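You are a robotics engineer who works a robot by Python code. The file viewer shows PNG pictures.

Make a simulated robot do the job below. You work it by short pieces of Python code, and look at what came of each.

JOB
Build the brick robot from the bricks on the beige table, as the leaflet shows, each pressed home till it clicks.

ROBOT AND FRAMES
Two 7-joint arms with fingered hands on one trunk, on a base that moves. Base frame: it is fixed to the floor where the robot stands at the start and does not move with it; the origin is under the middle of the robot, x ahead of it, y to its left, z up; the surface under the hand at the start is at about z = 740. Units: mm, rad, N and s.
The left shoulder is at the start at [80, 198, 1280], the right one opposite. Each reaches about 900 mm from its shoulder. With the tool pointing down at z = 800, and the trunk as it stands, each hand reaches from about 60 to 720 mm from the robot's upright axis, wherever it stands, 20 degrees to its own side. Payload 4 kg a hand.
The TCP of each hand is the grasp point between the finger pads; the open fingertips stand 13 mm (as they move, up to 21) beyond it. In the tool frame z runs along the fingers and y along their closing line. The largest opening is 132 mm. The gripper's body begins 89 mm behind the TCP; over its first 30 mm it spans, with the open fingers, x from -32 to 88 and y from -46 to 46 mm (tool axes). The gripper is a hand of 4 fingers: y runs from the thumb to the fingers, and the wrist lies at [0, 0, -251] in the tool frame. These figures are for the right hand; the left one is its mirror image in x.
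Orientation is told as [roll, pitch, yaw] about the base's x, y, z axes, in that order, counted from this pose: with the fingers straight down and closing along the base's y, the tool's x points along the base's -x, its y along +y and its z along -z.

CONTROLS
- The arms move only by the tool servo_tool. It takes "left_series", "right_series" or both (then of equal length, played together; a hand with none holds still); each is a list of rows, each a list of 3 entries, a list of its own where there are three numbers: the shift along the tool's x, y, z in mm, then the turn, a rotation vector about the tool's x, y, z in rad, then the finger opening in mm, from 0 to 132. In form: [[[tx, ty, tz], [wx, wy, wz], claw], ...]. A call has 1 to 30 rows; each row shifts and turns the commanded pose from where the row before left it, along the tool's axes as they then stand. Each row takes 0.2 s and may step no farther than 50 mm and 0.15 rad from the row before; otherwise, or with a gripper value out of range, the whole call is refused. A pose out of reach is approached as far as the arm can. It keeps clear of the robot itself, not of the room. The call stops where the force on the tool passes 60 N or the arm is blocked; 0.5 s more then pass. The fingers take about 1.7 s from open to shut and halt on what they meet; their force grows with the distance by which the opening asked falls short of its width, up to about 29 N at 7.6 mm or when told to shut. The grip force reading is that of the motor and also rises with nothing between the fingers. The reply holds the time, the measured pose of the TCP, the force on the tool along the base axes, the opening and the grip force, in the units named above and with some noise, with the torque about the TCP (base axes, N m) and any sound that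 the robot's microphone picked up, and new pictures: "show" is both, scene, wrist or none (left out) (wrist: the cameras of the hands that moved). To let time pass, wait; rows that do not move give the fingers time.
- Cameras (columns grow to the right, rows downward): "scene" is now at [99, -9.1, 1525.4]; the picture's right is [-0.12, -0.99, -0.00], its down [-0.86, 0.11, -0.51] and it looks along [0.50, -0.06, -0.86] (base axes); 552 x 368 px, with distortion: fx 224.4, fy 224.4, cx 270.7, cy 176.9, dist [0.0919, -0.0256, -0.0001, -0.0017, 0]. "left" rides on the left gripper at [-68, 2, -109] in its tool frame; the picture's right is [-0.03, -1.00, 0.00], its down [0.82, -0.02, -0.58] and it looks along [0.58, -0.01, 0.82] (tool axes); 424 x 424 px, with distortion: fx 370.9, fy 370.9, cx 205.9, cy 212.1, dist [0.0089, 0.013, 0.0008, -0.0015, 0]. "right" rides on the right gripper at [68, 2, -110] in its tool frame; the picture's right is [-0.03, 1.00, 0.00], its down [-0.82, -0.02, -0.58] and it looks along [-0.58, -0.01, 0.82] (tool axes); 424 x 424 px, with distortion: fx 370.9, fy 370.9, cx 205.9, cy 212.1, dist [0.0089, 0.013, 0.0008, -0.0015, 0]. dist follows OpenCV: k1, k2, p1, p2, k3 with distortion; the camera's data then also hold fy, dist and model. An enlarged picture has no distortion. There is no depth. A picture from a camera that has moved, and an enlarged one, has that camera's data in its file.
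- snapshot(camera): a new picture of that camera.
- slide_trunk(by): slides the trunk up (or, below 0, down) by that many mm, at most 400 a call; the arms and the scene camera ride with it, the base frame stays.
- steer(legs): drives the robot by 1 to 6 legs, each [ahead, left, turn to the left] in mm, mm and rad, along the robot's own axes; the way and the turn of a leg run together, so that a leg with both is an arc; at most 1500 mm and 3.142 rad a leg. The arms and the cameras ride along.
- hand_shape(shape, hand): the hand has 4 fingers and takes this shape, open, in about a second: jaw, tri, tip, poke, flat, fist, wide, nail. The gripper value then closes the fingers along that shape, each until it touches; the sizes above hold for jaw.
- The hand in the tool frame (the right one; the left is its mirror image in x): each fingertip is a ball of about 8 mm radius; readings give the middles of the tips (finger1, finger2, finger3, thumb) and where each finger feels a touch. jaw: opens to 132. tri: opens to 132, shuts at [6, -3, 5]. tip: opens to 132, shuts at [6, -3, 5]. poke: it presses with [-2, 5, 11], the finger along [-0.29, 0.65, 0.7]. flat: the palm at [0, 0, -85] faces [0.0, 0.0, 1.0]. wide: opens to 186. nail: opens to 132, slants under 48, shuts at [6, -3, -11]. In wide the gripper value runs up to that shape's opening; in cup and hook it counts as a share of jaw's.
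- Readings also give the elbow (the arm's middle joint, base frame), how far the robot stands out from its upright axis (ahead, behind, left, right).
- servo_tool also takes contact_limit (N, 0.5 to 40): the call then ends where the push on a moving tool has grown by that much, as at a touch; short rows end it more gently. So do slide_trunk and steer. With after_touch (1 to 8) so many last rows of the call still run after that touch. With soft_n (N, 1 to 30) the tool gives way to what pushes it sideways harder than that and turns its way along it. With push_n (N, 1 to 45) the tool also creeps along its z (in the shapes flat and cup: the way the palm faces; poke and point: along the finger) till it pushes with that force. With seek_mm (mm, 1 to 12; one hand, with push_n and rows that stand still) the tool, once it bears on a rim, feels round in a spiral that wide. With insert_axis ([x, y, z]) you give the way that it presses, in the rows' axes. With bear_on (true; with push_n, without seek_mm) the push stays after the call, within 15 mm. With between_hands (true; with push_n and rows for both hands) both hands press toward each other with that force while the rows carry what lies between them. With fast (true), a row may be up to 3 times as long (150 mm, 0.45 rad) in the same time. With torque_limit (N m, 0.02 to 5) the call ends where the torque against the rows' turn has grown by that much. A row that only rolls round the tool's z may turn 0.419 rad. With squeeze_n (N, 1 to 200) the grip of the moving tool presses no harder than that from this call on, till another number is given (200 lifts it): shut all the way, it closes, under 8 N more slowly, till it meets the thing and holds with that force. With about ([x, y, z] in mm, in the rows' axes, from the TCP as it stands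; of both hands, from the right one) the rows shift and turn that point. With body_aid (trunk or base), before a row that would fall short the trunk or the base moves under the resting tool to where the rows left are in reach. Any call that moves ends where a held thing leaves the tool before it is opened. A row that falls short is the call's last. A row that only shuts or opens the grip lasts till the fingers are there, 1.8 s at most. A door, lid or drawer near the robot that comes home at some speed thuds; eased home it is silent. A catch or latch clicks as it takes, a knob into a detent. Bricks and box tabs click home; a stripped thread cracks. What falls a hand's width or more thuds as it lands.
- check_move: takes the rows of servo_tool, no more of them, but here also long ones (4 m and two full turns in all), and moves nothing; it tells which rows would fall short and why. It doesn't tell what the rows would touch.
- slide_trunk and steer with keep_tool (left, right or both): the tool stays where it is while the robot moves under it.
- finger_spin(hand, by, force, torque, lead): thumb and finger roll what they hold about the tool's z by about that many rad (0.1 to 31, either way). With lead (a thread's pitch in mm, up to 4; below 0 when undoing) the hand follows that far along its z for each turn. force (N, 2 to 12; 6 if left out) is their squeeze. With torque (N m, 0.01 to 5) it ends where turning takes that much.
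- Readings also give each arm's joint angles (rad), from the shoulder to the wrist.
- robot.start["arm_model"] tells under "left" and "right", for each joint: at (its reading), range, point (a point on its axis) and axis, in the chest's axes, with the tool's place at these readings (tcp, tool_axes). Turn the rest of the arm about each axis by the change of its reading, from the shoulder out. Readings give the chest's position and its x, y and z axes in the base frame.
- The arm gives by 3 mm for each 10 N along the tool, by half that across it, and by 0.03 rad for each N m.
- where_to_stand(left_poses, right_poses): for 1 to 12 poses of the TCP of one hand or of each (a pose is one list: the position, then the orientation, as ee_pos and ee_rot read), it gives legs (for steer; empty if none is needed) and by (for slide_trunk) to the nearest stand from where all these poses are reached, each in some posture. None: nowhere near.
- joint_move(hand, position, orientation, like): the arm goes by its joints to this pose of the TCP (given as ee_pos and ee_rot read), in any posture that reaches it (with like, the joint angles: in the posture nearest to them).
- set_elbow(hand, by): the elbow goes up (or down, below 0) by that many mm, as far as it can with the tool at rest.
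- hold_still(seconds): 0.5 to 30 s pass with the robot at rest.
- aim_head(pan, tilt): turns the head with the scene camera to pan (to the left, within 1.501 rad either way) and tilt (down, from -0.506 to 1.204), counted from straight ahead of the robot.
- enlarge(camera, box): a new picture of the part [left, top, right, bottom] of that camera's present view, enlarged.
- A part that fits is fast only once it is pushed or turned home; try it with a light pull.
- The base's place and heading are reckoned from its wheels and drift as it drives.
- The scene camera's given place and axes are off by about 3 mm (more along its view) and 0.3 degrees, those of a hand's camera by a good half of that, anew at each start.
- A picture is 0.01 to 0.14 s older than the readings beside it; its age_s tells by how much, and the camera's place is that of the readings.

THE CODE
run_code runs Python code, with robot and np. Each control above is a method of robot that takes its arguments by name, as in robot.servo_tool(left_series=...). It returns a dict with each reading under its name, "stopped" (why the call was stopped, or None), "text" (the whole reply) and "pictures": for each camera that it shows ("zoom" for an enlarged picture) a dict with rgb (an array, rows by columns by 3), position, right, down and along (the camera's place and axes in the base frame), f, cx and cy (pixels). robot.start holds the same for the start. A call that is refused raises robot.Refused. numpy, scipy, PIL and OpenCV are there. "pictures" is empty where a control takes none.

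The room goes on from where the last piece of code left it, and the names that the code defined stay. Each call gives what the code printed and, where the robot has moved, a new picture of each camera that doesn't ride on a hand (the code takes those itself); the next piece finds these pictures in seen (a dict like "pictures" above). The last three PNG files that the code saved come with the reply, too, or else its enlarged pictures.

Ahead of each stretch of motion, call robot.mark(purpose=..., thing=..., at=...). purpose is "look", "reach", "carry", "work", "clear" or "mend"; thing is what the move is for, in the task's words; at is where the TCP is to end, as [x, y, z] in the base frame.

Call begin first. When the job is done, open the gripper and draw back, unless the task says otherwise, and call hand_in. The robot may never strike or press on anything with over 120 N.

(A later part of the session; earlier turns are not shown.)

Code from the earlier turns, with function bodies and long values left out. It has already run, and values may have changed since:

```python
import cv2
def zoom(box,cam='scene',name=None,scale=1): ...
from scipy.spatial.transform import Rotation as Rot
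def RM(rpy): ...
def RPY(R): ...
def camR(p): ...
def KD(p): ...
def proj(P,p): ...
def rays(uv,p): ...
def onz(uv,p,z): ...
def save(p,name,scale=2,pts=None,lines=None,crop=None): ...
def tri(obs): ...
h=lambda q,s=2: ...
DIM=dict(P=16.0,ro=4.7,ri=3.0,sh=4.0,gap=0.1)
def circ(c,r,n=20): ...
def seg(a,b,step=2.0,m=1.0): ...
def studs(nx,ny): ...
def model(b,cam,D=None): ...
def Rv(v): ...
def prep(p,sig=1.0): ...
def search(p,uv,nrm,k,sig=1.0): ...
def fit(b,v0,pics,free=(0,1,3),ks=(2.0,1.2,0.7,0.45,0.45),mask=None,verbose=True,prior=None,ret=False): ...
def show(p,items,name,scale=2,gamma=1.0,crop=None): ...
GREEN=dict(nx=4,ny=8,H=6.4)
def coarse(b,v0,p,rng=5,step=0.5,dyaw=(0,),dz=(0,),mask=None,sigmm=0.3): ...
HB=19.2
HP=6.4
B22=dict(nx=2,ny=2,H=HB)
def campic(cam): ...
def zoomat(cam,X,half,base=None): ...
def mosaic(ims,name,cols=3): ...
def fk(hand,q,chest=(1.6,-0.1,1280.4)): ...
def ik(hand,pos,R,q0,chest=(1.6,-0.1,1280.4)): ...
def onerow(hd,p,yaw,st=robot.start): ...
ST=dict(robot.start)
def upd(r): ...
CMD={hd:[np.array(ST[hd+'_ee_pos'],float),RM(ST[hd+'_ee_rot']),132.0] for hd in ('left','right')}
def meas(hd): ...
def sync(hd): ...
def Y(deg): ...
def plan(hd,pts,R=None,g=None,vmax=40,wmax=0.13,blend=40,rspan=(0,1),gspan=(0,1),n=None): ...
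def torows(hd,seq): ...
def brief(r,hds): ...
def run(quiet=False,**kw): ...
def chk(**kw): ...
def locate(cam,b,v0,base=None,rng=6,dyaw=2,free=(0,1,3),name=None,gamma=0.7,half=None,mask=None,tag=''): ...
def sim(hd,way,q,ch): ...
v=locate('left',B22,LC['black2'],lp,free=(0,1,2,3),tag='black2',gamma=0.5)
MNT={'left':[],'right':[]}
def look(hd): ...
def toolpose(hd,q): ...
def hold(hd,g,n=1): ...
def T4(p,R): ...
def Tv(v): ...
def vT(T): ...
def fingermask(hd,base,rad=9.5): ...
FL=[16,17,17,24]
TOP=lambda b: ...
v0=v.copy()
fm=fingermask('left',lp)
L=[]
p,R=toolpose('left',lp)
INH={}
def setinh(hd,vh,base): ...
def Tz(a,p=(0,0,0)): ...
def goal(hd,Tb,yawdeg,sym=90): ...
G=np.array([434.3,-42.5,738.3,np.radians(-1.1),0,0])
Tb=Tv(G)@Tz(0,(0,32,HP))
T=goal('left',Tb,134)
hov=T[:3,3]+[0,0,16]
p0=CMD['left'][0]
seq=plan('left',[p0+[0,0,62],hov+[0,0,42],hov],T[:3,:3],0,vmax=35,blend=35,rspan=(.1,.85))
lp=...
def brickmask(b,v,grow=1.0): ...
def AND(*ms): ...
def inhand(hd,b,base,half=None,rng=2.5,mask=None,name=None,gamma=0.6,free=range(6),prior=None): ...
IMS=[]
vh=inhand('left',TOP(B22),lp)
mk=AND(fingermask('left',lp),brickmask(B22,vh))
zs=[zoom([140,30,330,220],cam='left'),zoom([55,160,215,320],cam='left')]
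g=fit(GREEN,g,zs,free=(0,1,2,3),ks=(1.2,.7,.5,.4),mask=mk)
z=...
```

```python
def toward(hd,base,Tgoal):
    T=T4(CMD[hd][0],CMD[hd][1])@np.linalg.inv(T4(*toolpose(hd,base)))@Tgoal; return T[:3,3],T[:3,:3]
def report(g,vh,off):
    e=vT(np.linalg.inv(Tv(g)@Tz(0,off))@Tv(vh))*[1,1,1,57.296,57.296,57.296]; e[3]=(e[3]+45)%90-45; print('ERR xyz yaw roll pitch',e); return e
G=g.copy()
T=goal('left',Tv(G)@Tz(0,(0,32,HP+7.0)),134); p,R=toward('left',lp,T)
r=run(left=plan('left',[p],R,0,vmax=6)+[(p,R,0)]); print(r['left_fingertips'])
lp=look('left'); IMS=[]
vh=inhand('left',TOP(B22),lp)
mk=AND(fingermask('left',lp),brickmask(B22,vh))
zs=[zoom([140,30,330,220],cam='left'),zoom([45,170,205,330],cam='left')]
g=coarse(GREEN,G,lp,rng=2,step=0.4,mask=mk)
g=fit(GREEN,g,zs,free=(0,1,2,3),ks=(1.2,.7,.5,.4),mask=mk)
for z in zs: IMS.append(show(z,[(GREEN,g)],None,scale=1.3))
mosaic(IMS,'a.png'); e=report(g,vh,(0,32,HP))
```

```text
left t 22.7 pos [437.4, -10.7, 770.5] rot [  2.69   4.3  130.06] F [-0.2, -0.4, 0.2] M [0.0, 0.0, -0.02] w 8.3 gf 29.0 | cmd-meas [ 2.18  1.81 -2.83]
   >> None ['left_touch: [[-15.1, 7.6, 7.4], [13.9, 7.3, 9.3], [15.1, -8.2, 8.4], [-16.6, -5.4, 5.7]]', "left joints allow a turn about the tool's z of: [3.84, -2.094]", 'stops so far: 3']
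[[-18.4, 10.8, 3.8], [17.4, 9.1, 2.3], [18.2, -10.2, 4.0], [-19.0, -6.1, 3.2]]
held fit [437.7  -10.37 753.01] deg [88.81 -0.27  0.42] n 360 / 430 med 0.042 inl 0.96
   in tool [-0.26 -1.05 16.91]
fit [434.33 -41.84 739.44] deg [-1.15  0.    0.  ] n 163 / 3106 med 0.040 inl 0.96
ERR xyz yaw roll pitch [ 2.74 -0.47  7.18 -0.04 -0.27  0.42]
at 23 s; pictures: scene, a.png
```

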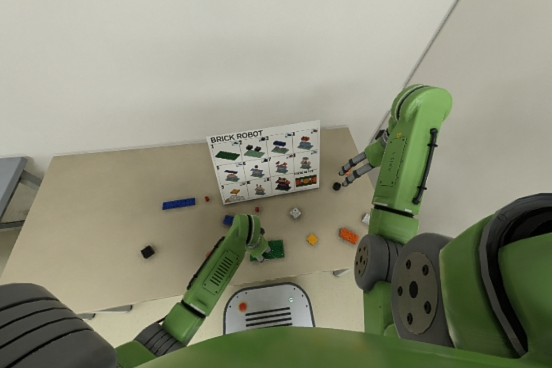

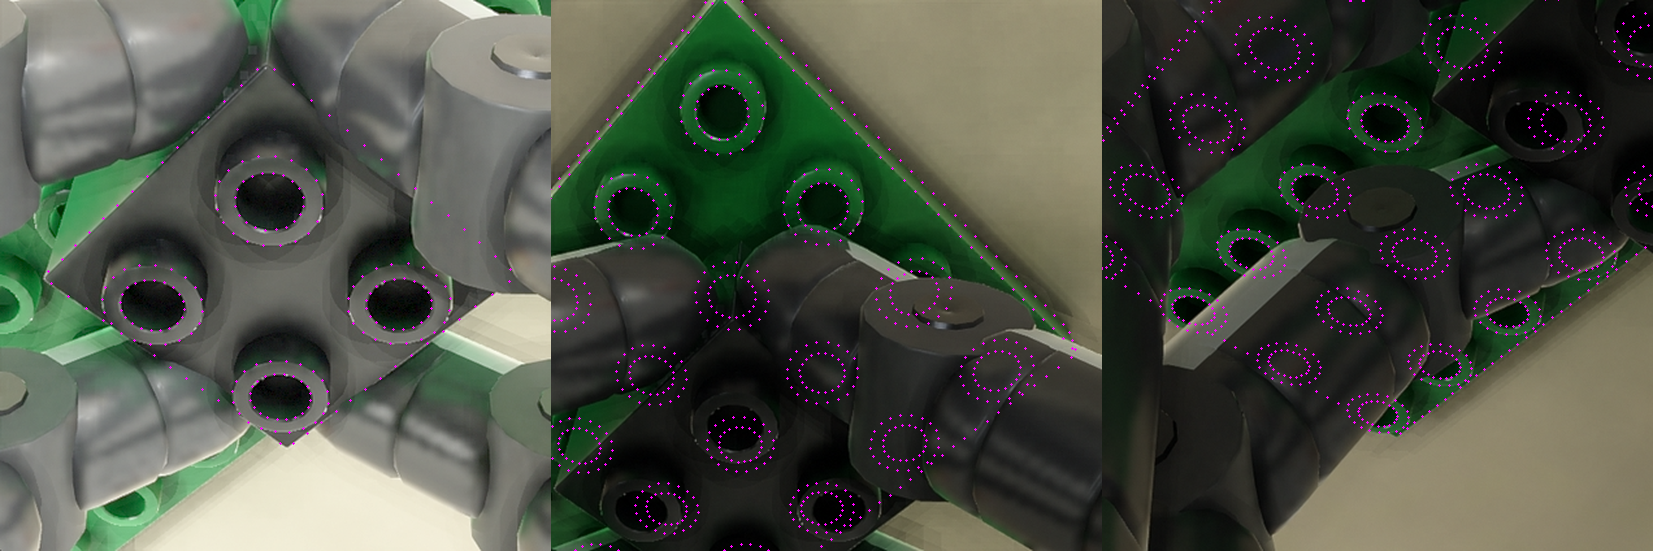

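```python
def both(hd,bh,bt,g0,boxes,rng=2,extra=None,half=None,hfree=range(6),hprior=None,hmask=None,tfree=(0,1,2,3),gamma=0.8):
    global IMS
    base=look(hd); IMS=[]
    vh=inhand(hd,TOP(bh) if not bh.get('full') else bh,base,half=half,free=hfree,prior=hprior,mask=hmask)
    mk=AND(fingermask(hd,base),brickmask(bh,vh),*(extra or []))
    zs=[zoom(b,cam=hd) for b in boxes]
    g=coarse(bt,g0,base,rng=rng,step=0.4,dz=(-1,0,1),mask=mk)
    print('target',end=' '); g=fit(bt,g,zs,free=tfree,ks=(1.2,.7,.5,.4),mask=mk)
    for z in zs: IMS.append(show(z,[(bt,g)],None,scale=1.3,gamma=gamma))
    mosaic(IMS,'a.png'); return base,vh,g
print(lp['position'],lp['along'])
lp,vh,g=both('left',B22,GREEN,g,[[140,30,330,220],[45,170,205,330]]); e=report(g,vh,(0,32,HP)); print(lp['position'],lp['along'])
```

```text
[390.8  50.8 872.8] [ 0.39 -0.5  -0.77]
held fit [437.65 -10.31 753.08] deg [88.82 -0.25  0.36] n 349 / 430 med 0.043 inl 0.95
   in tool [-0.52 -1.09 16.92]
target fit [434.31 -41.82 739.45] deg [-1.13  0.    0.  ] n 165 / 3106 med 0.049 inl 0.95
ERR xyz yaw roll pitch [ 2.72 -0.42  7.23 -0.05 -0.25  0.36]
[390.8  50.8 872.8] [ 0.39 -0.5  -0.77]
at 23 s; pictures: a.png
```

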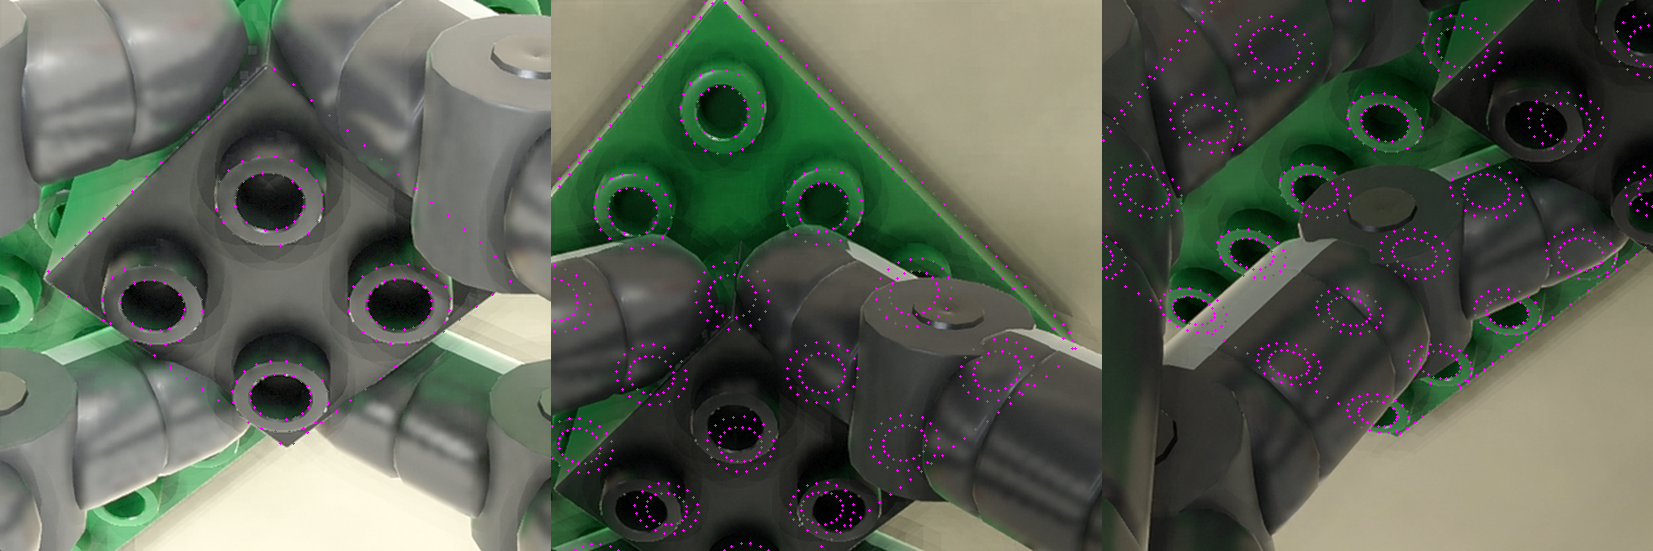

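```python
def nudge(hd,base,g,off,dz,yaw,sym=90,g_=0,vmax=5,rot=True):
    T=goal(hd,Tv(g)@Tz(0,(off[0],off[1],off[2]+dz)),yaw,sym)
    if not rot:
        Tm=T4(*toolpose(hd,base)); d=(T@INH[hd])[:3,3]-(Tm@INH[hd])[:3,3]; T=Tm.copy(); T[:3,3]+=d
    p,R=toward(hd,base,T)
    return run(**{hd:plan(hd,[p],R,g_,vmax=vmax)})
r=nudge('left',lp,g,(0,32,HP),5.8,134,rot=False)
lp,vh,g=both('left',B22,GREEN,g,[[140,30,330,220],[45,170,205,330]]); e=report(g,vh,(0,32,HP))
```

```text
left t 23.4 pos [434.6, -9.7, 768.7] rot [  2.69   4.3  130.06] F [0.4, 0.0, -0.3] M [0.02, 0.01, 0.03] w 8.4 gf 29.4 | cmd-meas [ 2.27  1.28 -2.46]
   >> None ['left_touch: [[-14.9, 7.4, 7.1], [15.0, 6.8, 9.1], [14.6, -7.9, 8.0], [-17.1, -4.7, 5.3]]', "left joints allow a turn about the tool's z of: [3.84, -2.094]", 'stops so far: 3']
held fit [435.99  -9.04 750.3 ] deg [88.87 -0.3   0.39] n 348 / 430 med 0.043 inl 0.95
   in tool [-0.59 -1.29 17.12]
target fit [435.27 -41.48 738.41] deg [-1.11  0.    0.  ] n 184 / 3096 med 0.038 inl 0.90
ERR xyz yaw roll pitch [ 0.08  0.45  5.48 -0.02 -0.3   0.39]
at 23 s; pictures: scene, a.png
```

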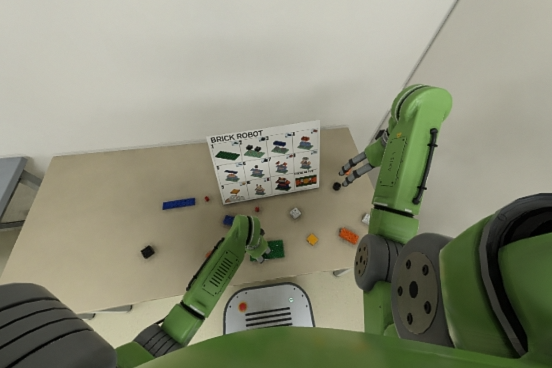

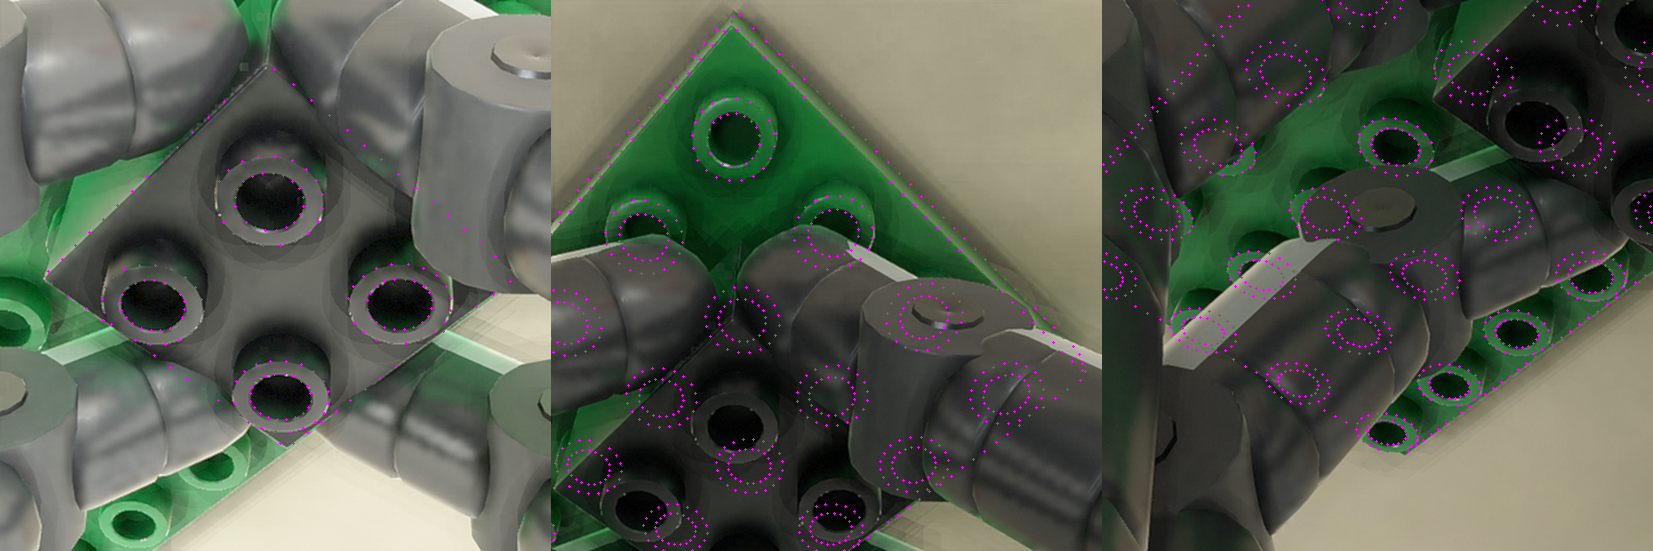

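```python
def down(hd,d,step=1.0,g=0,lat=(0,0),**kw):
    p,R,_=CMD[hd]; n=int(np.ceil(abs(d)/step))
    seq=[(p+np.r_[np.array(lat)*min(1,(i+1)/2),-d*(i+1)/n],R,g) for i in range(n)]
    return run(**{hd:seq},**kw)
robot.mark(purpose='work',thing='black 2x2 brick (left leg)',at=(np.array(ST['left_ee_pos'])-[0,0,5.5]).tolist())
r=down('left',9,step=1.2,lat=(0,-0.4),contact_limit=18)
lp,vh,g=both('left',B22,GREEN,g,[[140,30,330,220],[45,170,205,330]]); e=report(g,vh,(0,32,HP))
```

```text
left t 25.5 pos [435.8, -9.6, 764.1] rot [  2.58   4.3  130.12] F [-2.4, 2.1, 15.4] M [0.16, 0.13, 0.0] w 9.1 gf 28.2 | cmd-meas [ 1.07  0.78 -6.86]
   >> None ['left_touch: [[-13.9, 7.6, 6.4], [14.6, 6.6, 9.0], [15.6, -8.1, 9.6], [-18.6, -5.4, 7.8]]', "left joints allow a turn about the tool's z of: [3.84, -2.094]", 'stops so far: 3']
held fit [437.22 -10.45 748.83] deg [88.67 -0.38  0.09] n 361 / 430 med 0.041 inl 0.96
   in tool [-0.37 -1.13 16.87]
target fit [436.2  -42.26 739.82] deg [-1.41  0.    0.  ] n 199 / 3086 med 0.031 inl 0.93
ERR xyz yaw roll pitch [ 0.24 -0.18  2.61  0.07 -0.38  0.09]
at 25 s; pictures: scene, a.png
```

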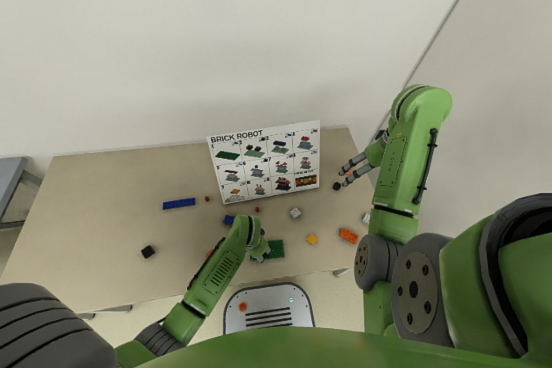

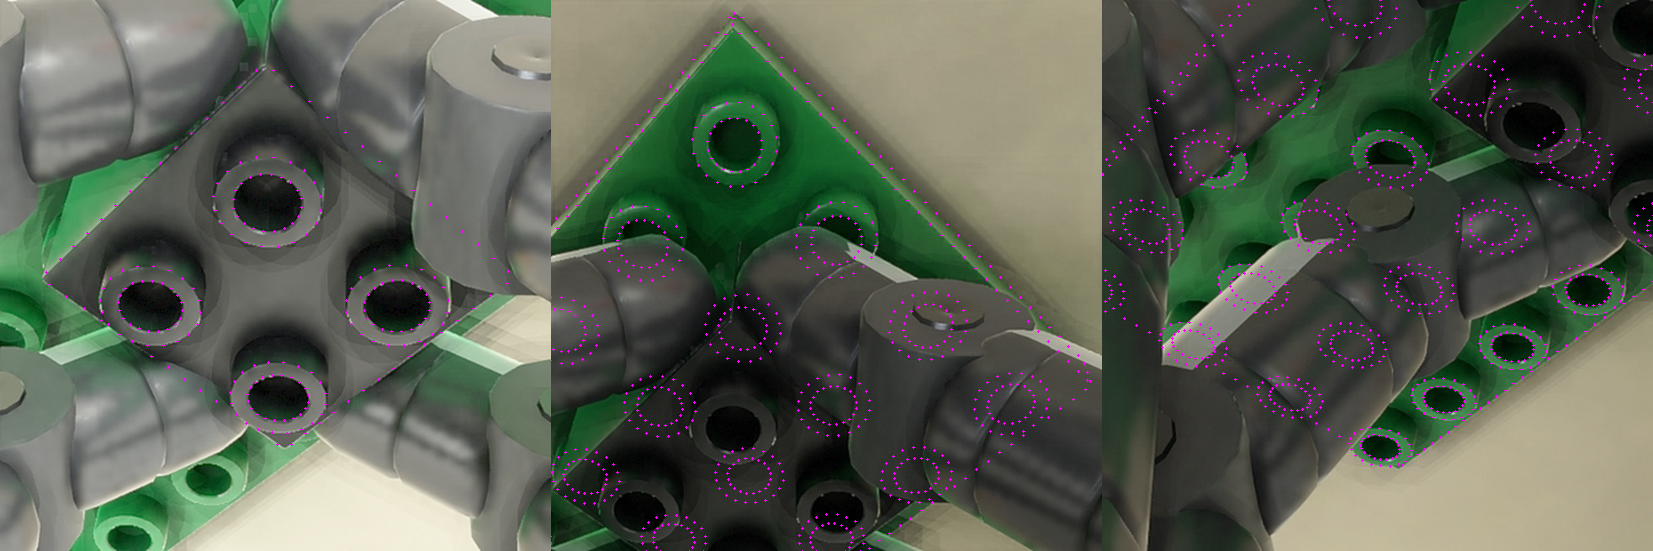

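```python
r=down('left',6,step=1.0,contact_limit=18); print([l for l in r['text'].split('\n') if 'sound' in l or 'click' in l])
lp,vh,g=both('left',B22,GREEN,g,[[140,30,330,220],[45,170,205,330]]); e=report(g,vh,(0,32,HP))
```

```text
left t 26.9 pos [436.0, -11.3, 763.7] rot [  2.52   4.07 130.  ] F [-1.5, 5.4, 26.3] M [0.36, 0.32, -0.1] w 9.8 gf 28.7 | cmd-meas [  0.87   2.48 -12.46]
   >> None ['left_touch: [[-16.5, 8.9, 8.9], [14.7, 7.2, 8.3], [15.6, -7.3, 7.5], [-18.8, -5.3, 6.8]]', "left joints allow a turn about the tool's z of: [3.84, -2.094]", 'stops so far: 3']
[]
held fit [435.63 -10.92 748.71] deg [89.1  -0.37 -0.75] n 345 / 428 med 0.038 inl 0.96
   in tool [-0.61 -1.28 16.42]
target fit [434.48 -42.5  740.48] deg [-1.31  0.    0.  ] n 171 / 3086 med 0.051 inl 0.93
ERR xyz yaw roll pitch [ 0.43 -0.4   1.83  0.42 -0.37 -0.75]
at 27 s; pictures: scene, a.png
```

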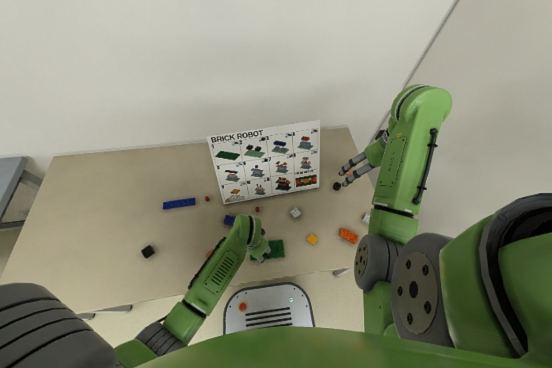

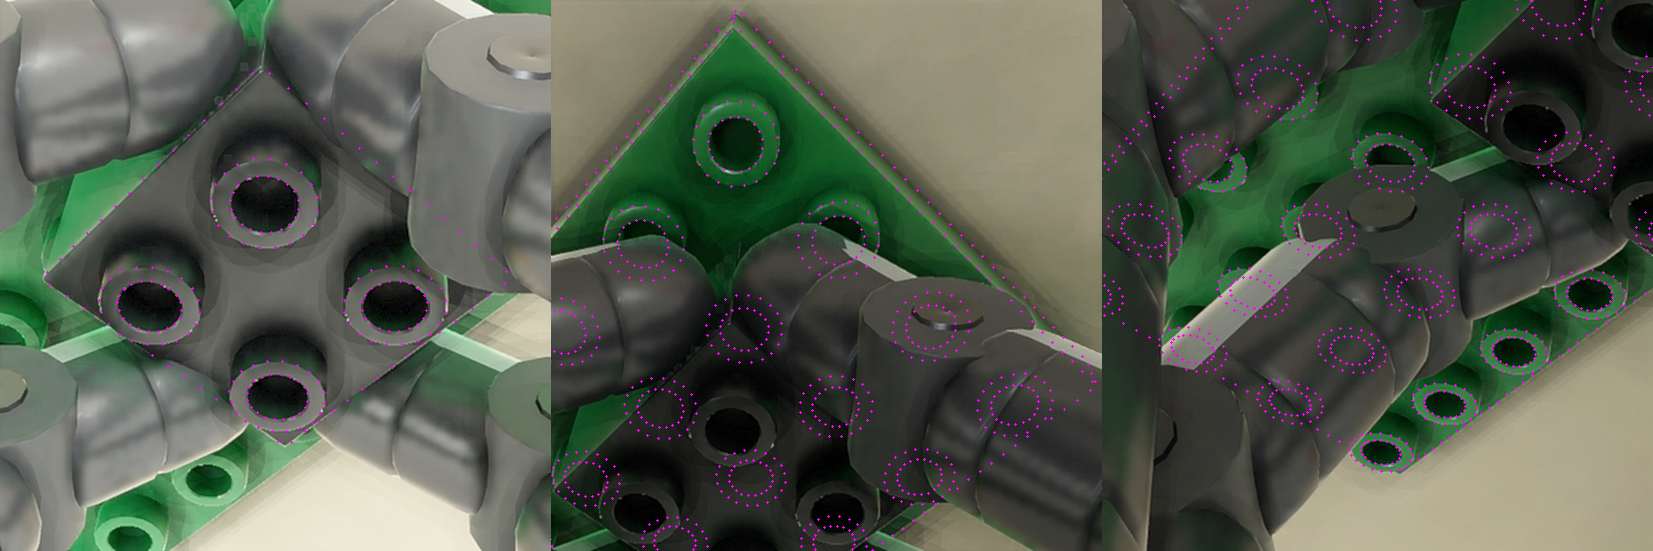

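```python
G=g.copy(); G[:3]=[435.0,-42.0,739.3]
def sounds(r): return [l for l in r['text'].split('\n') if 'sound' in l.lower() or 'click' in l.lower() or 'heard' in l.lower()]
p,R,_=CMD['left']; pm,Rm=meas('left')
seq=[(p+[0,0,4],R,0),(p+[0,0,8],R,0),(p+[0,0,8.5],R,26)]
robot.mark(purpose='work',thing='black 2x2 brick (left leg)',at=[447,-24,780])
r=run(left=seq); print(r['left_fingertips'])
lp=look('left'); save(lp,'b.png',2)
IMS=[]; vb=locate('left',TOP(B22),vh,lp,rng=2,free=range(6),half=27,gamma=0.6); mosaic(IMS,'a.png')
```

```text
left t 28.8 pos [435.6, -10.1, 762.2] rot [  2.64   4.24 130.18] F [-0.8, 0.6, 2.1] M [0.02, -0.03, 0.05] w 26.6 gf 5.3 | cmd-meas [ 1.27  1.28 -2.46]
   >> None ['left_touch: [[-19.5, 16.2, 12.7], [13.4, 12.7, 2.9], [22.7, -15.5, 11.5], [-19.8, -14.6, 10.5]]', "left joints allow a turn about the tool's z of: [3.84, -2.094]", 'stops so far: 3']
[[-17.8, 17.6, 2.8], [17.8, 17.0, 4.0], [18.2, -16.8, 3.9], [-18.7, -17.8, 3.2]]
left  fit [437.34 -12.02 747.96] deg [85.7  -0.24 -0.74] n 190 / 210 med 0.040 inl 0.96
at 29 s; pictures: scene, b.png, a.png
```

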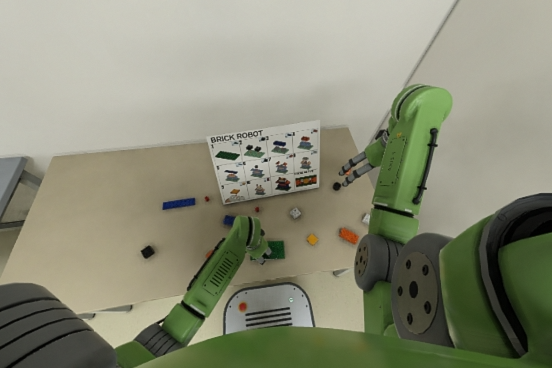

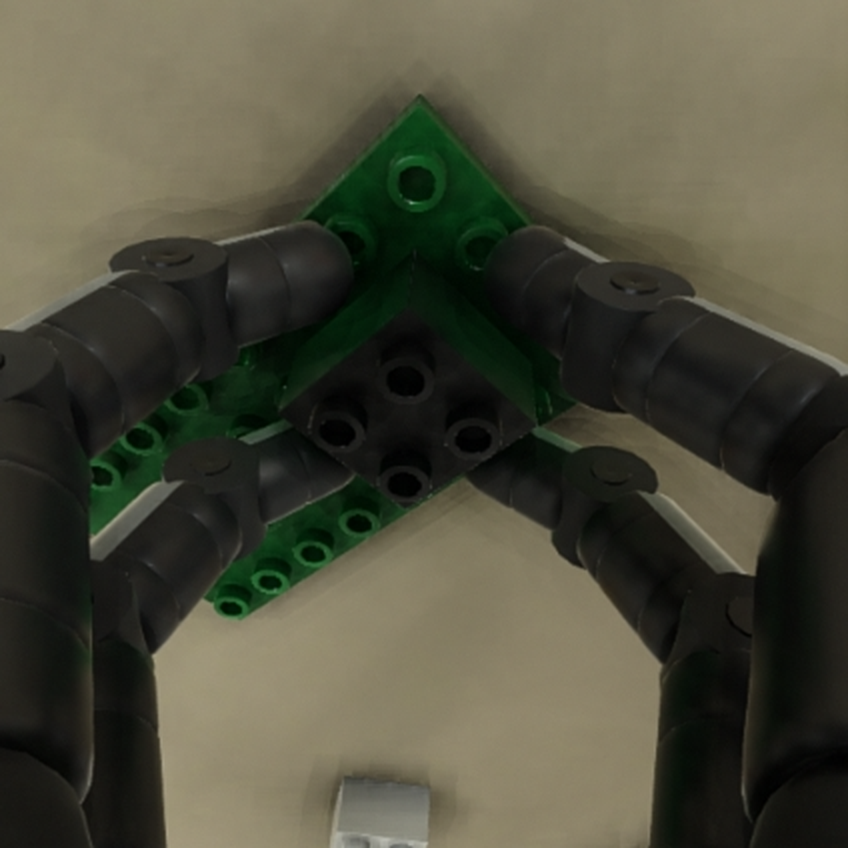

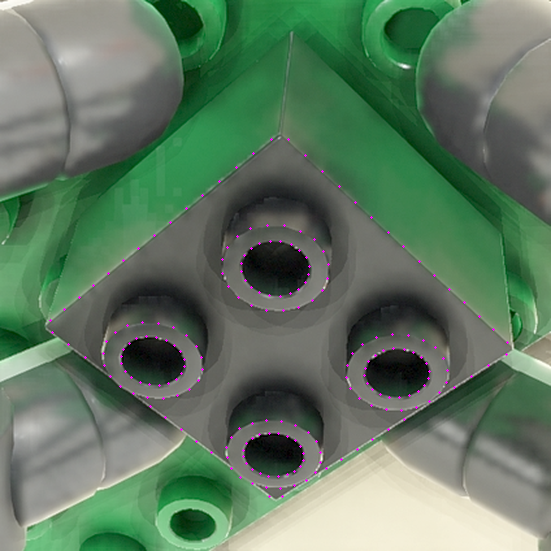

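```python
pm,Rm=toolpose('left',lp)
Rp=Y(np.degrees(vb[3])+45); c=(Tv(vb)@[0,0,HB+4.4,1])[:3]
Tg=T4(c+Rp@[18,0,0]+[0,0,13+6],Rp); pg,Rg=toward('left',lp,Tg)
p,R,_=CMD['left']
seq=[(p+[0,0,6],R,30),(p+[0,0,16],R,32),(p+[0,0,27],R,32)]
CMD0=list(CMD['left']); CMD['left']=list(seq[-1]); s2=plan('left',[pg+[0,0,1]],Rg,0,vmax=9); CMD['left']=CMD0
r=run(left=seq+s2+[(pg,Rg,0)]); print(r['left_fingertips'])
lp=look('left'); save(lp,'b.png',2)
IMS=[]; mk=fingermask('left',lp)
vb=locate('left',B22,vb,lp,rng=3,free=(0,1,2,3),half=30,gamma=0.6,mask=mk); mosaic(IMS,'a.png')
pm,Rm=toolpose('left',lp); print('stud top centre in tool',Rm.T@((Tv(vb)@[0,0,HB+4.4,1])[:3]-pm))
```

```text
left t 30.9 pos [448.7, -26.5, 790.7] rot [  0.29   0.06 130.52] F [0.2, -0.5, -0.8] M [-0.05, 0.01, 0.01] w 0.1 gf 22.5 | cmd-meas [ 2.07  0.86 -3.02]
   >> None ["left joints allow a turn about the tool's z of: [3.84, -2.269]", 'stops so far: 3']
[[-17.7, 6.5, 6.4], [18.1, 6.3, 6.1], [18.4, -7.1, 6.0], [-19.3, -5.2, 6.0]]
left  fit [436.61 -10.55 748.78] deg [84.64 -0.24 -0.74] n 149 / 277 med 0.036 inl 0.95
stud top centre in tool [-21.35  -0.85  18.86]
at 31 s; pictures: scene, b.png, a.png
```

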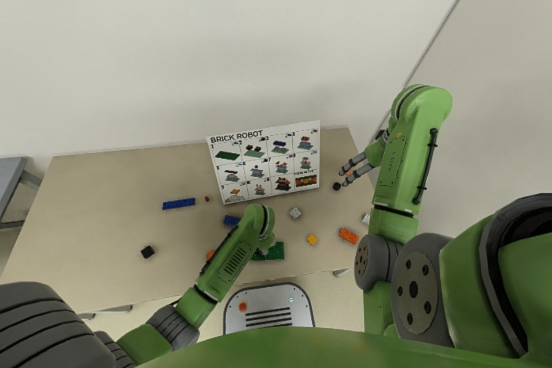

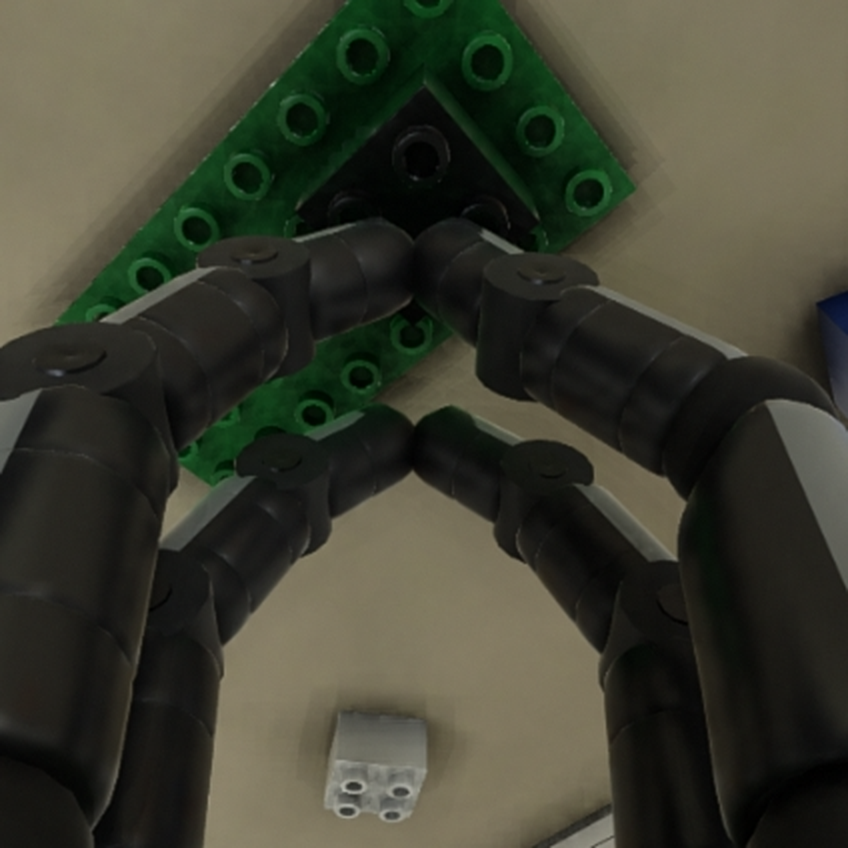

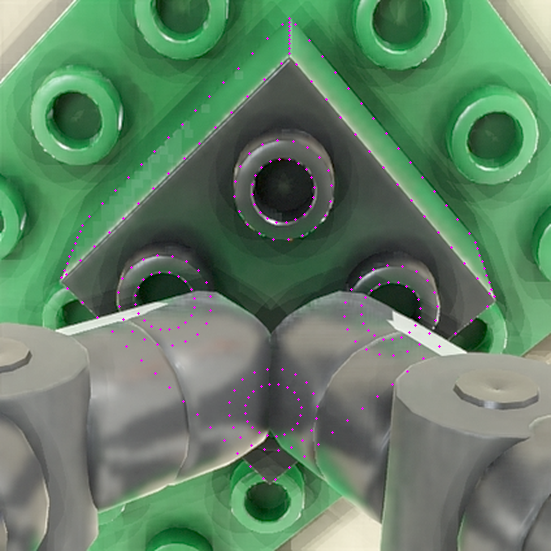

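```python
lat=(Rm@[-2.8,-0.85,0])[:2]
r=down('left',18,step=1.5,lat=lat,contact_limit=32); print(sounds(r)); print(r['left_fingertips'])
lp=look('left'); IMS=[]; mk=fingermask('left',lp)
vb=locate('left',B22,vb,lp,rng=2,free=(0,1,2,3),half=30,gamma=0.6,mask=mk)
zs=[zoom([110,0,330,220],cam='left'),zoom([45,150,245,350],cam='left')]
mk=AND(mk,brickmask(B22,vb)); g0=vT(Tv(np.r_[vb[:3],vb[3]-np.pi/2,0,0])@Tz(0,(0,-32,-HP-1)))
g=coarse(GREEN,g0,lp,rng=2,step=.4,dz=(-1,0,1),mask=mk); g=fit(GREEN,g,zs,free=(0,1,2,3),ks=(1.2,.7,.5,.4),mask=mk)
for z in zs: IMS.append(show(z,[(GREEN,g)],None,scale=1.3))
mosaic(IMS,'a.png'); e=report(g,vb,(0,32,HP))
```

```text
left t 33.5 pos [447.0, -23.9, 780.5] rot [  0.23  -0.17 130.46] F [-2.3, 4.9, 25.1] M [0.37, 0.38, 0.0] w 0.1 gf 28.3 | cmd-meas [  2.59   0.94 -10.82]
   >> None ["left joints allow a turn about the tool's z of: [3.84, -2.094]", 'heard: click', 'stops so far: 3']
['heard: click']
[[-17.8, 5.1, 4.6], [17.5, 4.2, 4.9], [17.8, -5.0, 5.3], [-19.0, -2.5, 4.8]]
left  fit [437.15 -11.31 744.44] deg [84.5  -0.24 -0.74] n 91 / 277 med 0.059 inl 0.85
fit [433.22 -42.55 740.11] deg [-5.54  0.    0.  ] n 397 / 3110 med 0.045 inl 0.98
ERR xyz yaw roll pitch [ 0.9  -0.52 -2.07  0.05 -0.24 -0.74]
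at 34 s; pictures: scene, a.png
```

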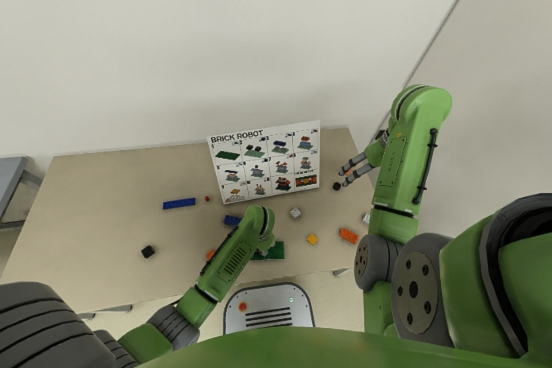

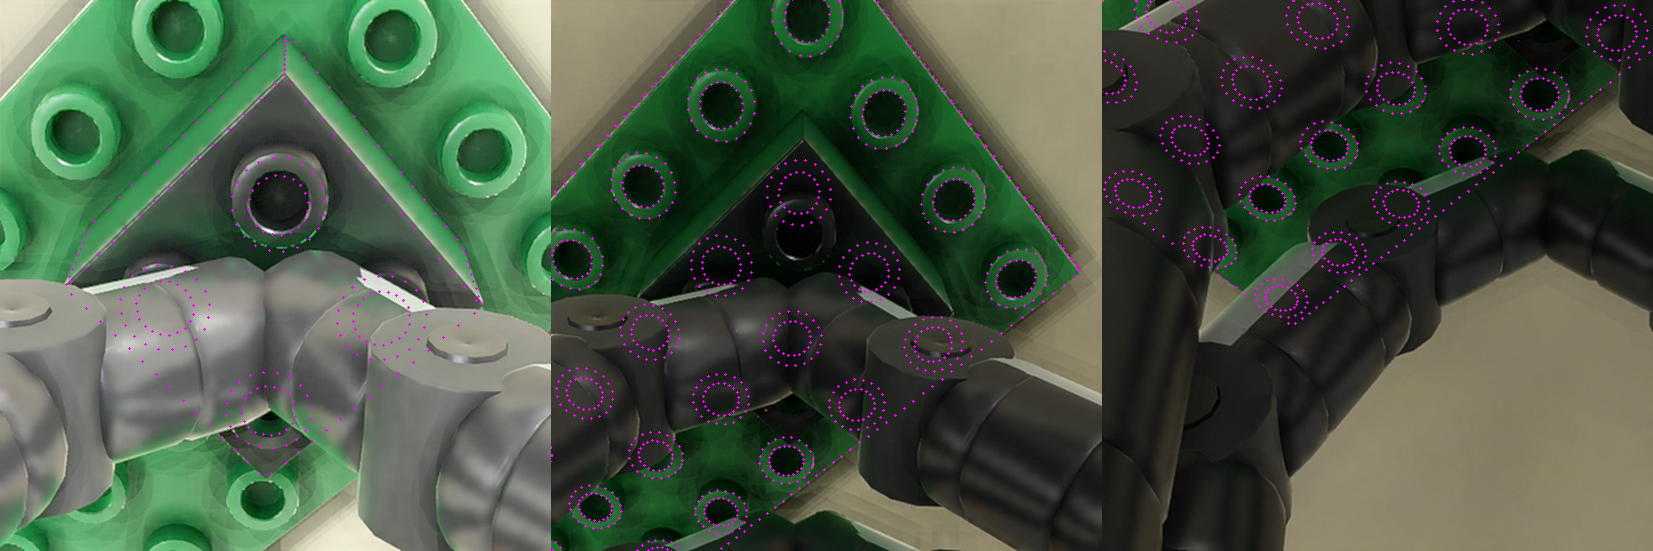

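```python
G=g.copy(); G[2]=739.3
def resync(hd,base=None):
    # take my book-keeping pose back to the measured one (rows are relative)
    CMD[hd][0],CMD[hd][1]=meas(hd)
p,R,_=CMD['left']; p=p.copy()
tgt=np.array([487.5,392.5,803.]); Rg=Y(33.2+45); off=np.array([1.5,1.0,-2])
seq=plan('left',[p+[0,0,60],[520,180,835],tgt+off+[0,0,30],tgt+off],Rg,36,vmax=40,blend=70,rspan=(.12,.9),gspan=(.1,.6))
robot.mark(purpose='reach',thing='black 2x2 brick (right leg)',at=[487,392,760])
if chk(left=seq):
    r=run(left=seq); print(r['left_joint angles'])
    lp=look('left'); IMS=[]
    v=locate('left',B22,[487,392,738.5,np.radians(33.2)],lp,free=(0,1,2,3),gamma=0.6); mosaic(IMS,'a.png')
    pm,Rm=toolpose('left',lp); print('brick in tool',Rm.T@(v[:3]-pm))
    scn=campic('scene'); z=zoomat('scene',G[:3]+[0,0,10],60,scn); save(z,'b.png',2)
```

```text
check: every row is in reach
left t 37.0 pos [487.1, 392.0, 802.3] rot [-0.11  0.06 78.15] F [-1.4, 0.0, 0.4] M [-0.02, -0.02, 0.06] w 35.3 gf 0.0 | cmd-meas [ 1.9  1.5 -1.3]
   >> None ["left joints allow a turn about the tool's z of: [1.396, -4.538]", 'stops so far: 3']
[0.681, -0.284, 0.579, 1.34, 2.482, 2.004, -1.55]
left  fit [487.06 390.86 738.17] deg [33.06  0.    0.  ] n 255 / 277 med 0.042 inl 0.98
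brick in tool [ 2.91 -0.52 64.41]
at 37 s; pictures: scene, a.png, b.png
```

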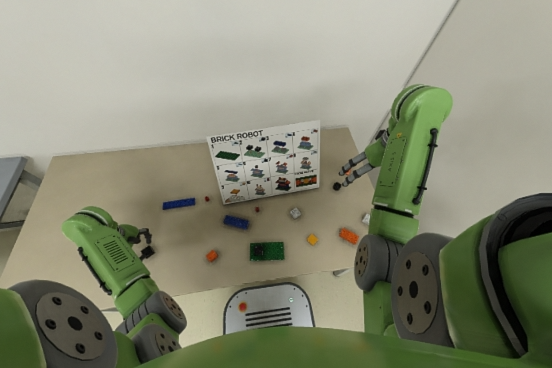

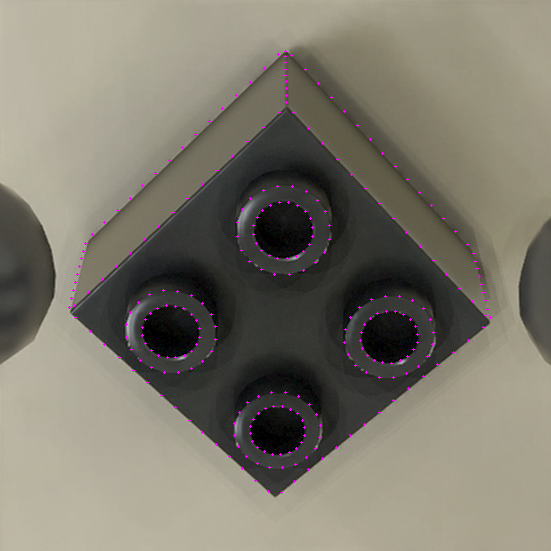

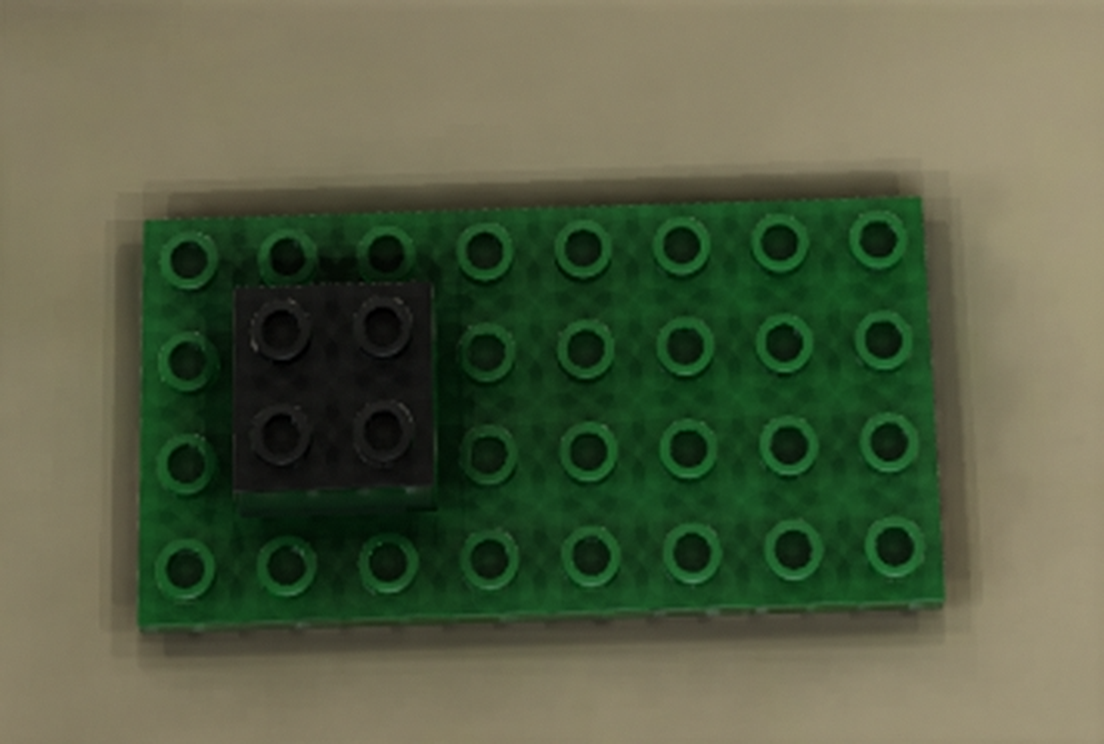

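```python
print(np.mean([m[0] for m in MNT['left']],0),np.std([m[0] for m in MNT['left']],0),len(MNT['left']))
FROZEN={'left':True,'right':False}
def look(hd):
    q=campic(hd); p,R=meas(hd)
    if not FROZEN[hd]: MNT[hd].append((R.T@(q['position']-p),camR(q)@R))
    return q
def grasp_to(hd,base,v,yaw,rel,g,vmax=16,**kw):
    Rg=Y(yaw); Tg=T4(v[:3]-Rg@np.array(rel,float),Rg); p,R=toward(hd,base,Tg)
    return run(**{hd:plan(hd,[p+[0,0,min(20,(CMD[hd][0][2]-p[2])*.5)],p],R,g,vmax=vmax,blend=10,rspan=(0,.6))},**kw)
r=grasp_to('left',lp,v,33.06+45,(-0.3,-0.7,21.5),32)
lp=look('left'); IMS=[]
v=locate('left',TOP(B22),v,lp,rng=3,free=(0,1,2,3),gamma=0.6,half=27)
pm,Rm=toolpose('left',lp); rel=Rm.T@(v[:3]-pm); print('brick in tool',rel)
if abs(rel[2]-21.3)<1.2 and np.hypot(*rel[:2])<2.5:
    r=run(left=hold('left',0,1)); print(r['left_fingertips'])
    lp=look('left'); setinh('left',v,lp); vh=inhand('left',TOP(B22),lp)
mosaic(IMS,'a.png')
```

```text
[ -68.39    1.38 -108.61] [1.24 0.55 0.91] 13
left t 38.2 pos [486.0, 389.2, 759.0] rot [-0.11  0.06 78.15] F [-0.7, -0.5, -0.8] M [0.01, -0.06, 0.0] w 31.6 gf 0.1 | cmd-meas [ 2.18  1.14 -0.91]
   >> None ["left joints allow a turn about the tool's z of: [1.571, -4.363]", 'stops so far: 3']
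left  fit [487.95 390.62 739.74] deg [33.07  0.    0.  ] n 210 / 220 med 0.035 inl 0.96
brick in tool [-0.3  -0.57 19.95]
at 38 s; pictures: scene, a.png
```

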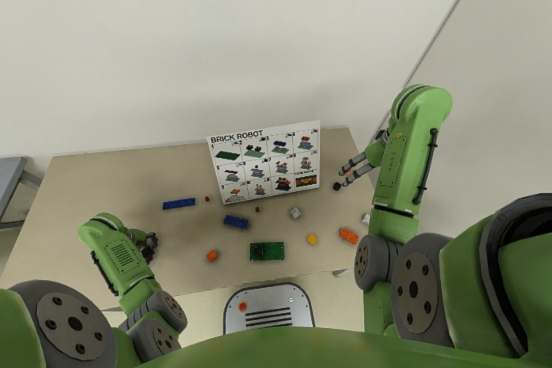

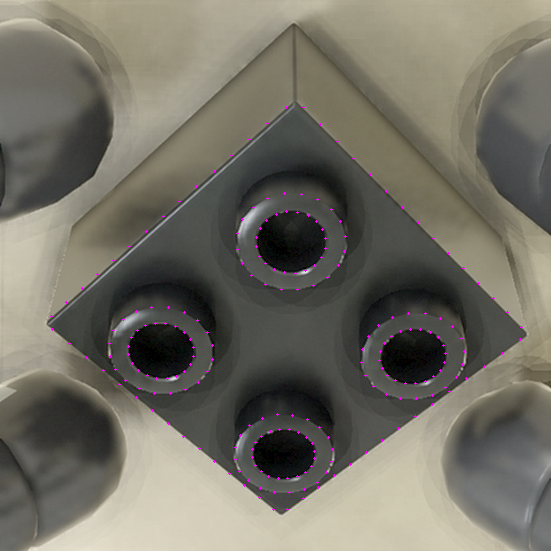

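```python
p,R,_=CMD['left']
r=run(left=[(p+[0,0,1.6],R,27),(p+[0,0,1.6],R,0)]); print(r['left_fingertips'])
lp=look('left'); IMS=[]; setinh('left',v,lp); INH['left'][2,3]=19.5; vh=inhand('left',TOP(B22),lp)
mosaic(IMS,'a.png')
```

```text
left t 39.6 pos [485.5, 390.9, 760.2] rot [-0.11  0.06 78.15] F [0.2, -0.6, 0.1] M [0.01, -0.01, -0.04] w 9.7 gf 29.0 | cmd-meas [ 2.68 -0.56 -0.51]
   >> None ['left_touch: [[-14.9, 7.7, 5.4], [13.8, 6.7, 9.0], [14.5, -6.6, 7.0], [-16.0, -6.5, 3.4]]', "left joints allow a turn about the tool's z of: [1.571, -4.363]", 'stops so far: 3']
[[-17.9, 10.9, 3.8], [17.7, 8.3, 3.7], [18.4, -10.6, 3.6], [-19.0, -9.8, 4.4]]
held fit [486.9  391.23 740.86] deg [33.62  0.54 -1.05] n 366 / 440 med 0.032 inl 0.97
   in tool [-0.83 -1.03 19.99]
at 40 s; pictures: scene, a.png
```

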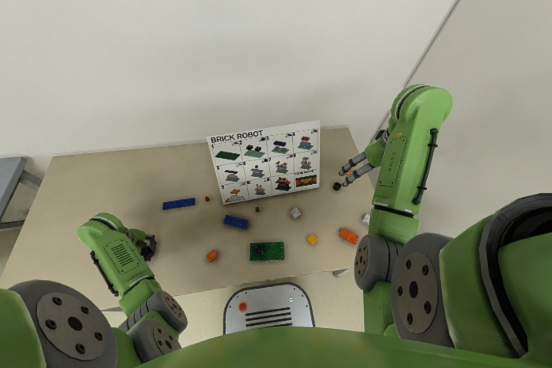

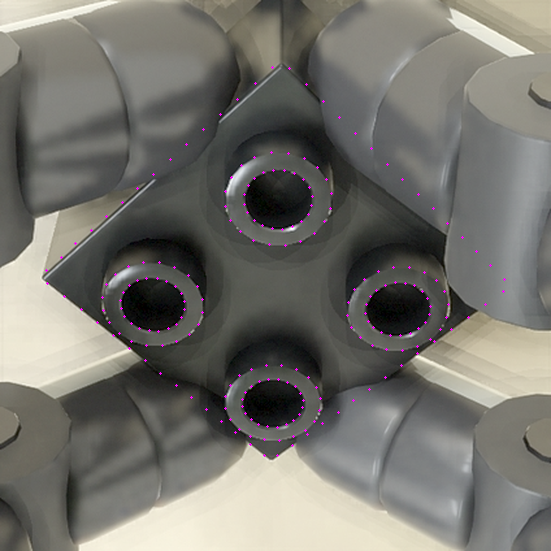

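```python
OFF={'left':np.array([1.8,1.2,-1.8]),'right':np.zeros(3)}
T=goal('left',Tv(G)@Tz(0,(0,-32,HP)),130); print(T[:3,3],np.degrees(RPY(T[:3,:3])))
hov=T[:3,3]+[0,0,12]+OFF['left']; p0=CMD['left'][0]
seq=plan('left',[p0+[0,0,65],[520,180,835],hov+[0,0,52],hov],T[:3,:3],0,vmax=38,blend=45,rspan=(.1,.85))
robot.mark(purpose='carry',thing='black 2x2 brick (right leg)',at=T[:3,3].tolist())
if chk(left=seq):
    r=run(left=seq+seq[-1:]); print(r['left_fingertips'])
    lp=look('left'); save(lp,'b.png',2)
```

```text
[429.67 -75.3  765.7 ] [  0.32   1.18 129.13]
check: every row is in reach
left t 43.7 pos [428.9, -75.7, 778.5] rot [  0.23   1.2  129.03] F [0.0, 0.9, 0.3] M [-0.03, 0.05, -0.02] w 10.0 gf 29.1 | cmd-meas [ 2.57  1.6  -2.6 ]
   >> None ['left_touch: [[-14.9, 7.7, 5.6], [15.2, 5.9, 8.2], [15.1, -7.6, 8.9], [-16.7, -5.9, 3.3]]', "left joints allow a turn about the tool's z of: [4.014, -2.094]", 'stops so far: 3']
[[-17.9, 10.9, 3.8], [18.6, 8.2, 4.0], [18.4, -10.6, 3.6], [-19.8, -8.0, 2.8]]
at 44 s; pictures: scene, b.png
```

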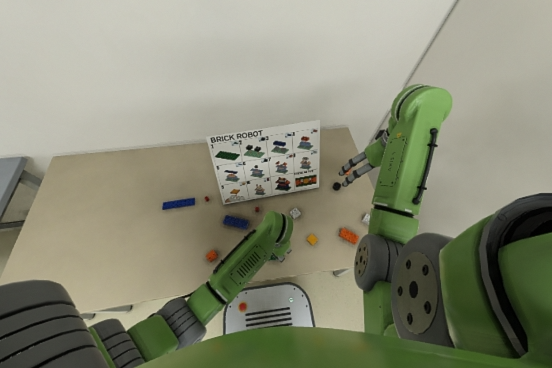

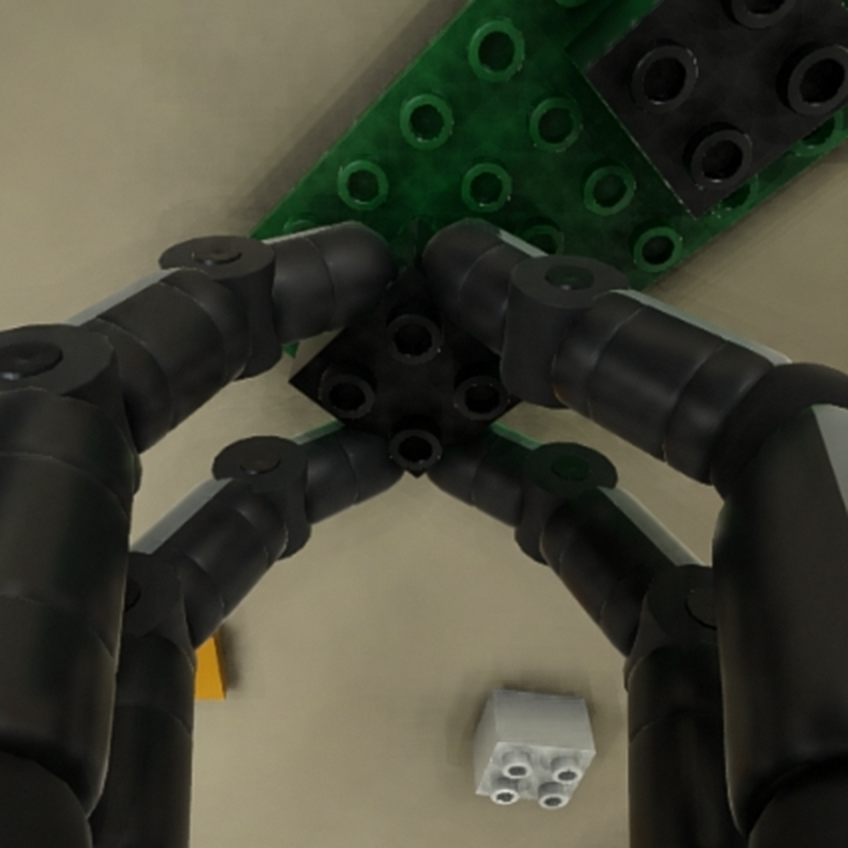

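```python
def part(g,off,yaw=0): return vT(Tv(g)@Tz(yaw,off))
BX=[[130,0,290,160],[230,0,400,170]]
ex=[brickmask(B22,part(G,(0,32,HP)),3)]
lp,vh,g=both('left',B22,GREEN,G,BX,rng=4,extra=ex); e=report(g,vh,(0,-32,HP))
z=zoom([280,0,424,144],cam='left'); v1=fit(TOP(B22),part(g,(0,32,HP)),[z],free=(0,1,2,3),ks=(1.2,.8,.5,.4)); report(g,v1,(0,32,HP)); show(z,[(B22,v1)],'b.png',2,gamma=0.6)
```

```text
held fit [429.33 -74.95 759.29] deg [86.68 -0.77 -2.68] n 352 / 436 med 0.037 inl 0.98
   in tool [-1.04 -1.77 19.6 ]
target fit [431.76 -41.67 739.66] deg [-5.4  0.   0. ] n 368 / 3074 med 0.044 inl 0.99
ERR xyz yaw roll pitch [ 0.71 -1.36 13.23  2.08 -0.77 -2.68]
fit [434.63  -9.82 746.38] deg [-5.24  0.    0.  ] n 149 / 220 med 0.043 inl 0.99
ERR xyz yaw roll pitch [-0.14 -0.02  0.32  0.17  0.    0.  ]
at 44 s; pictures: a.png, b.png
```

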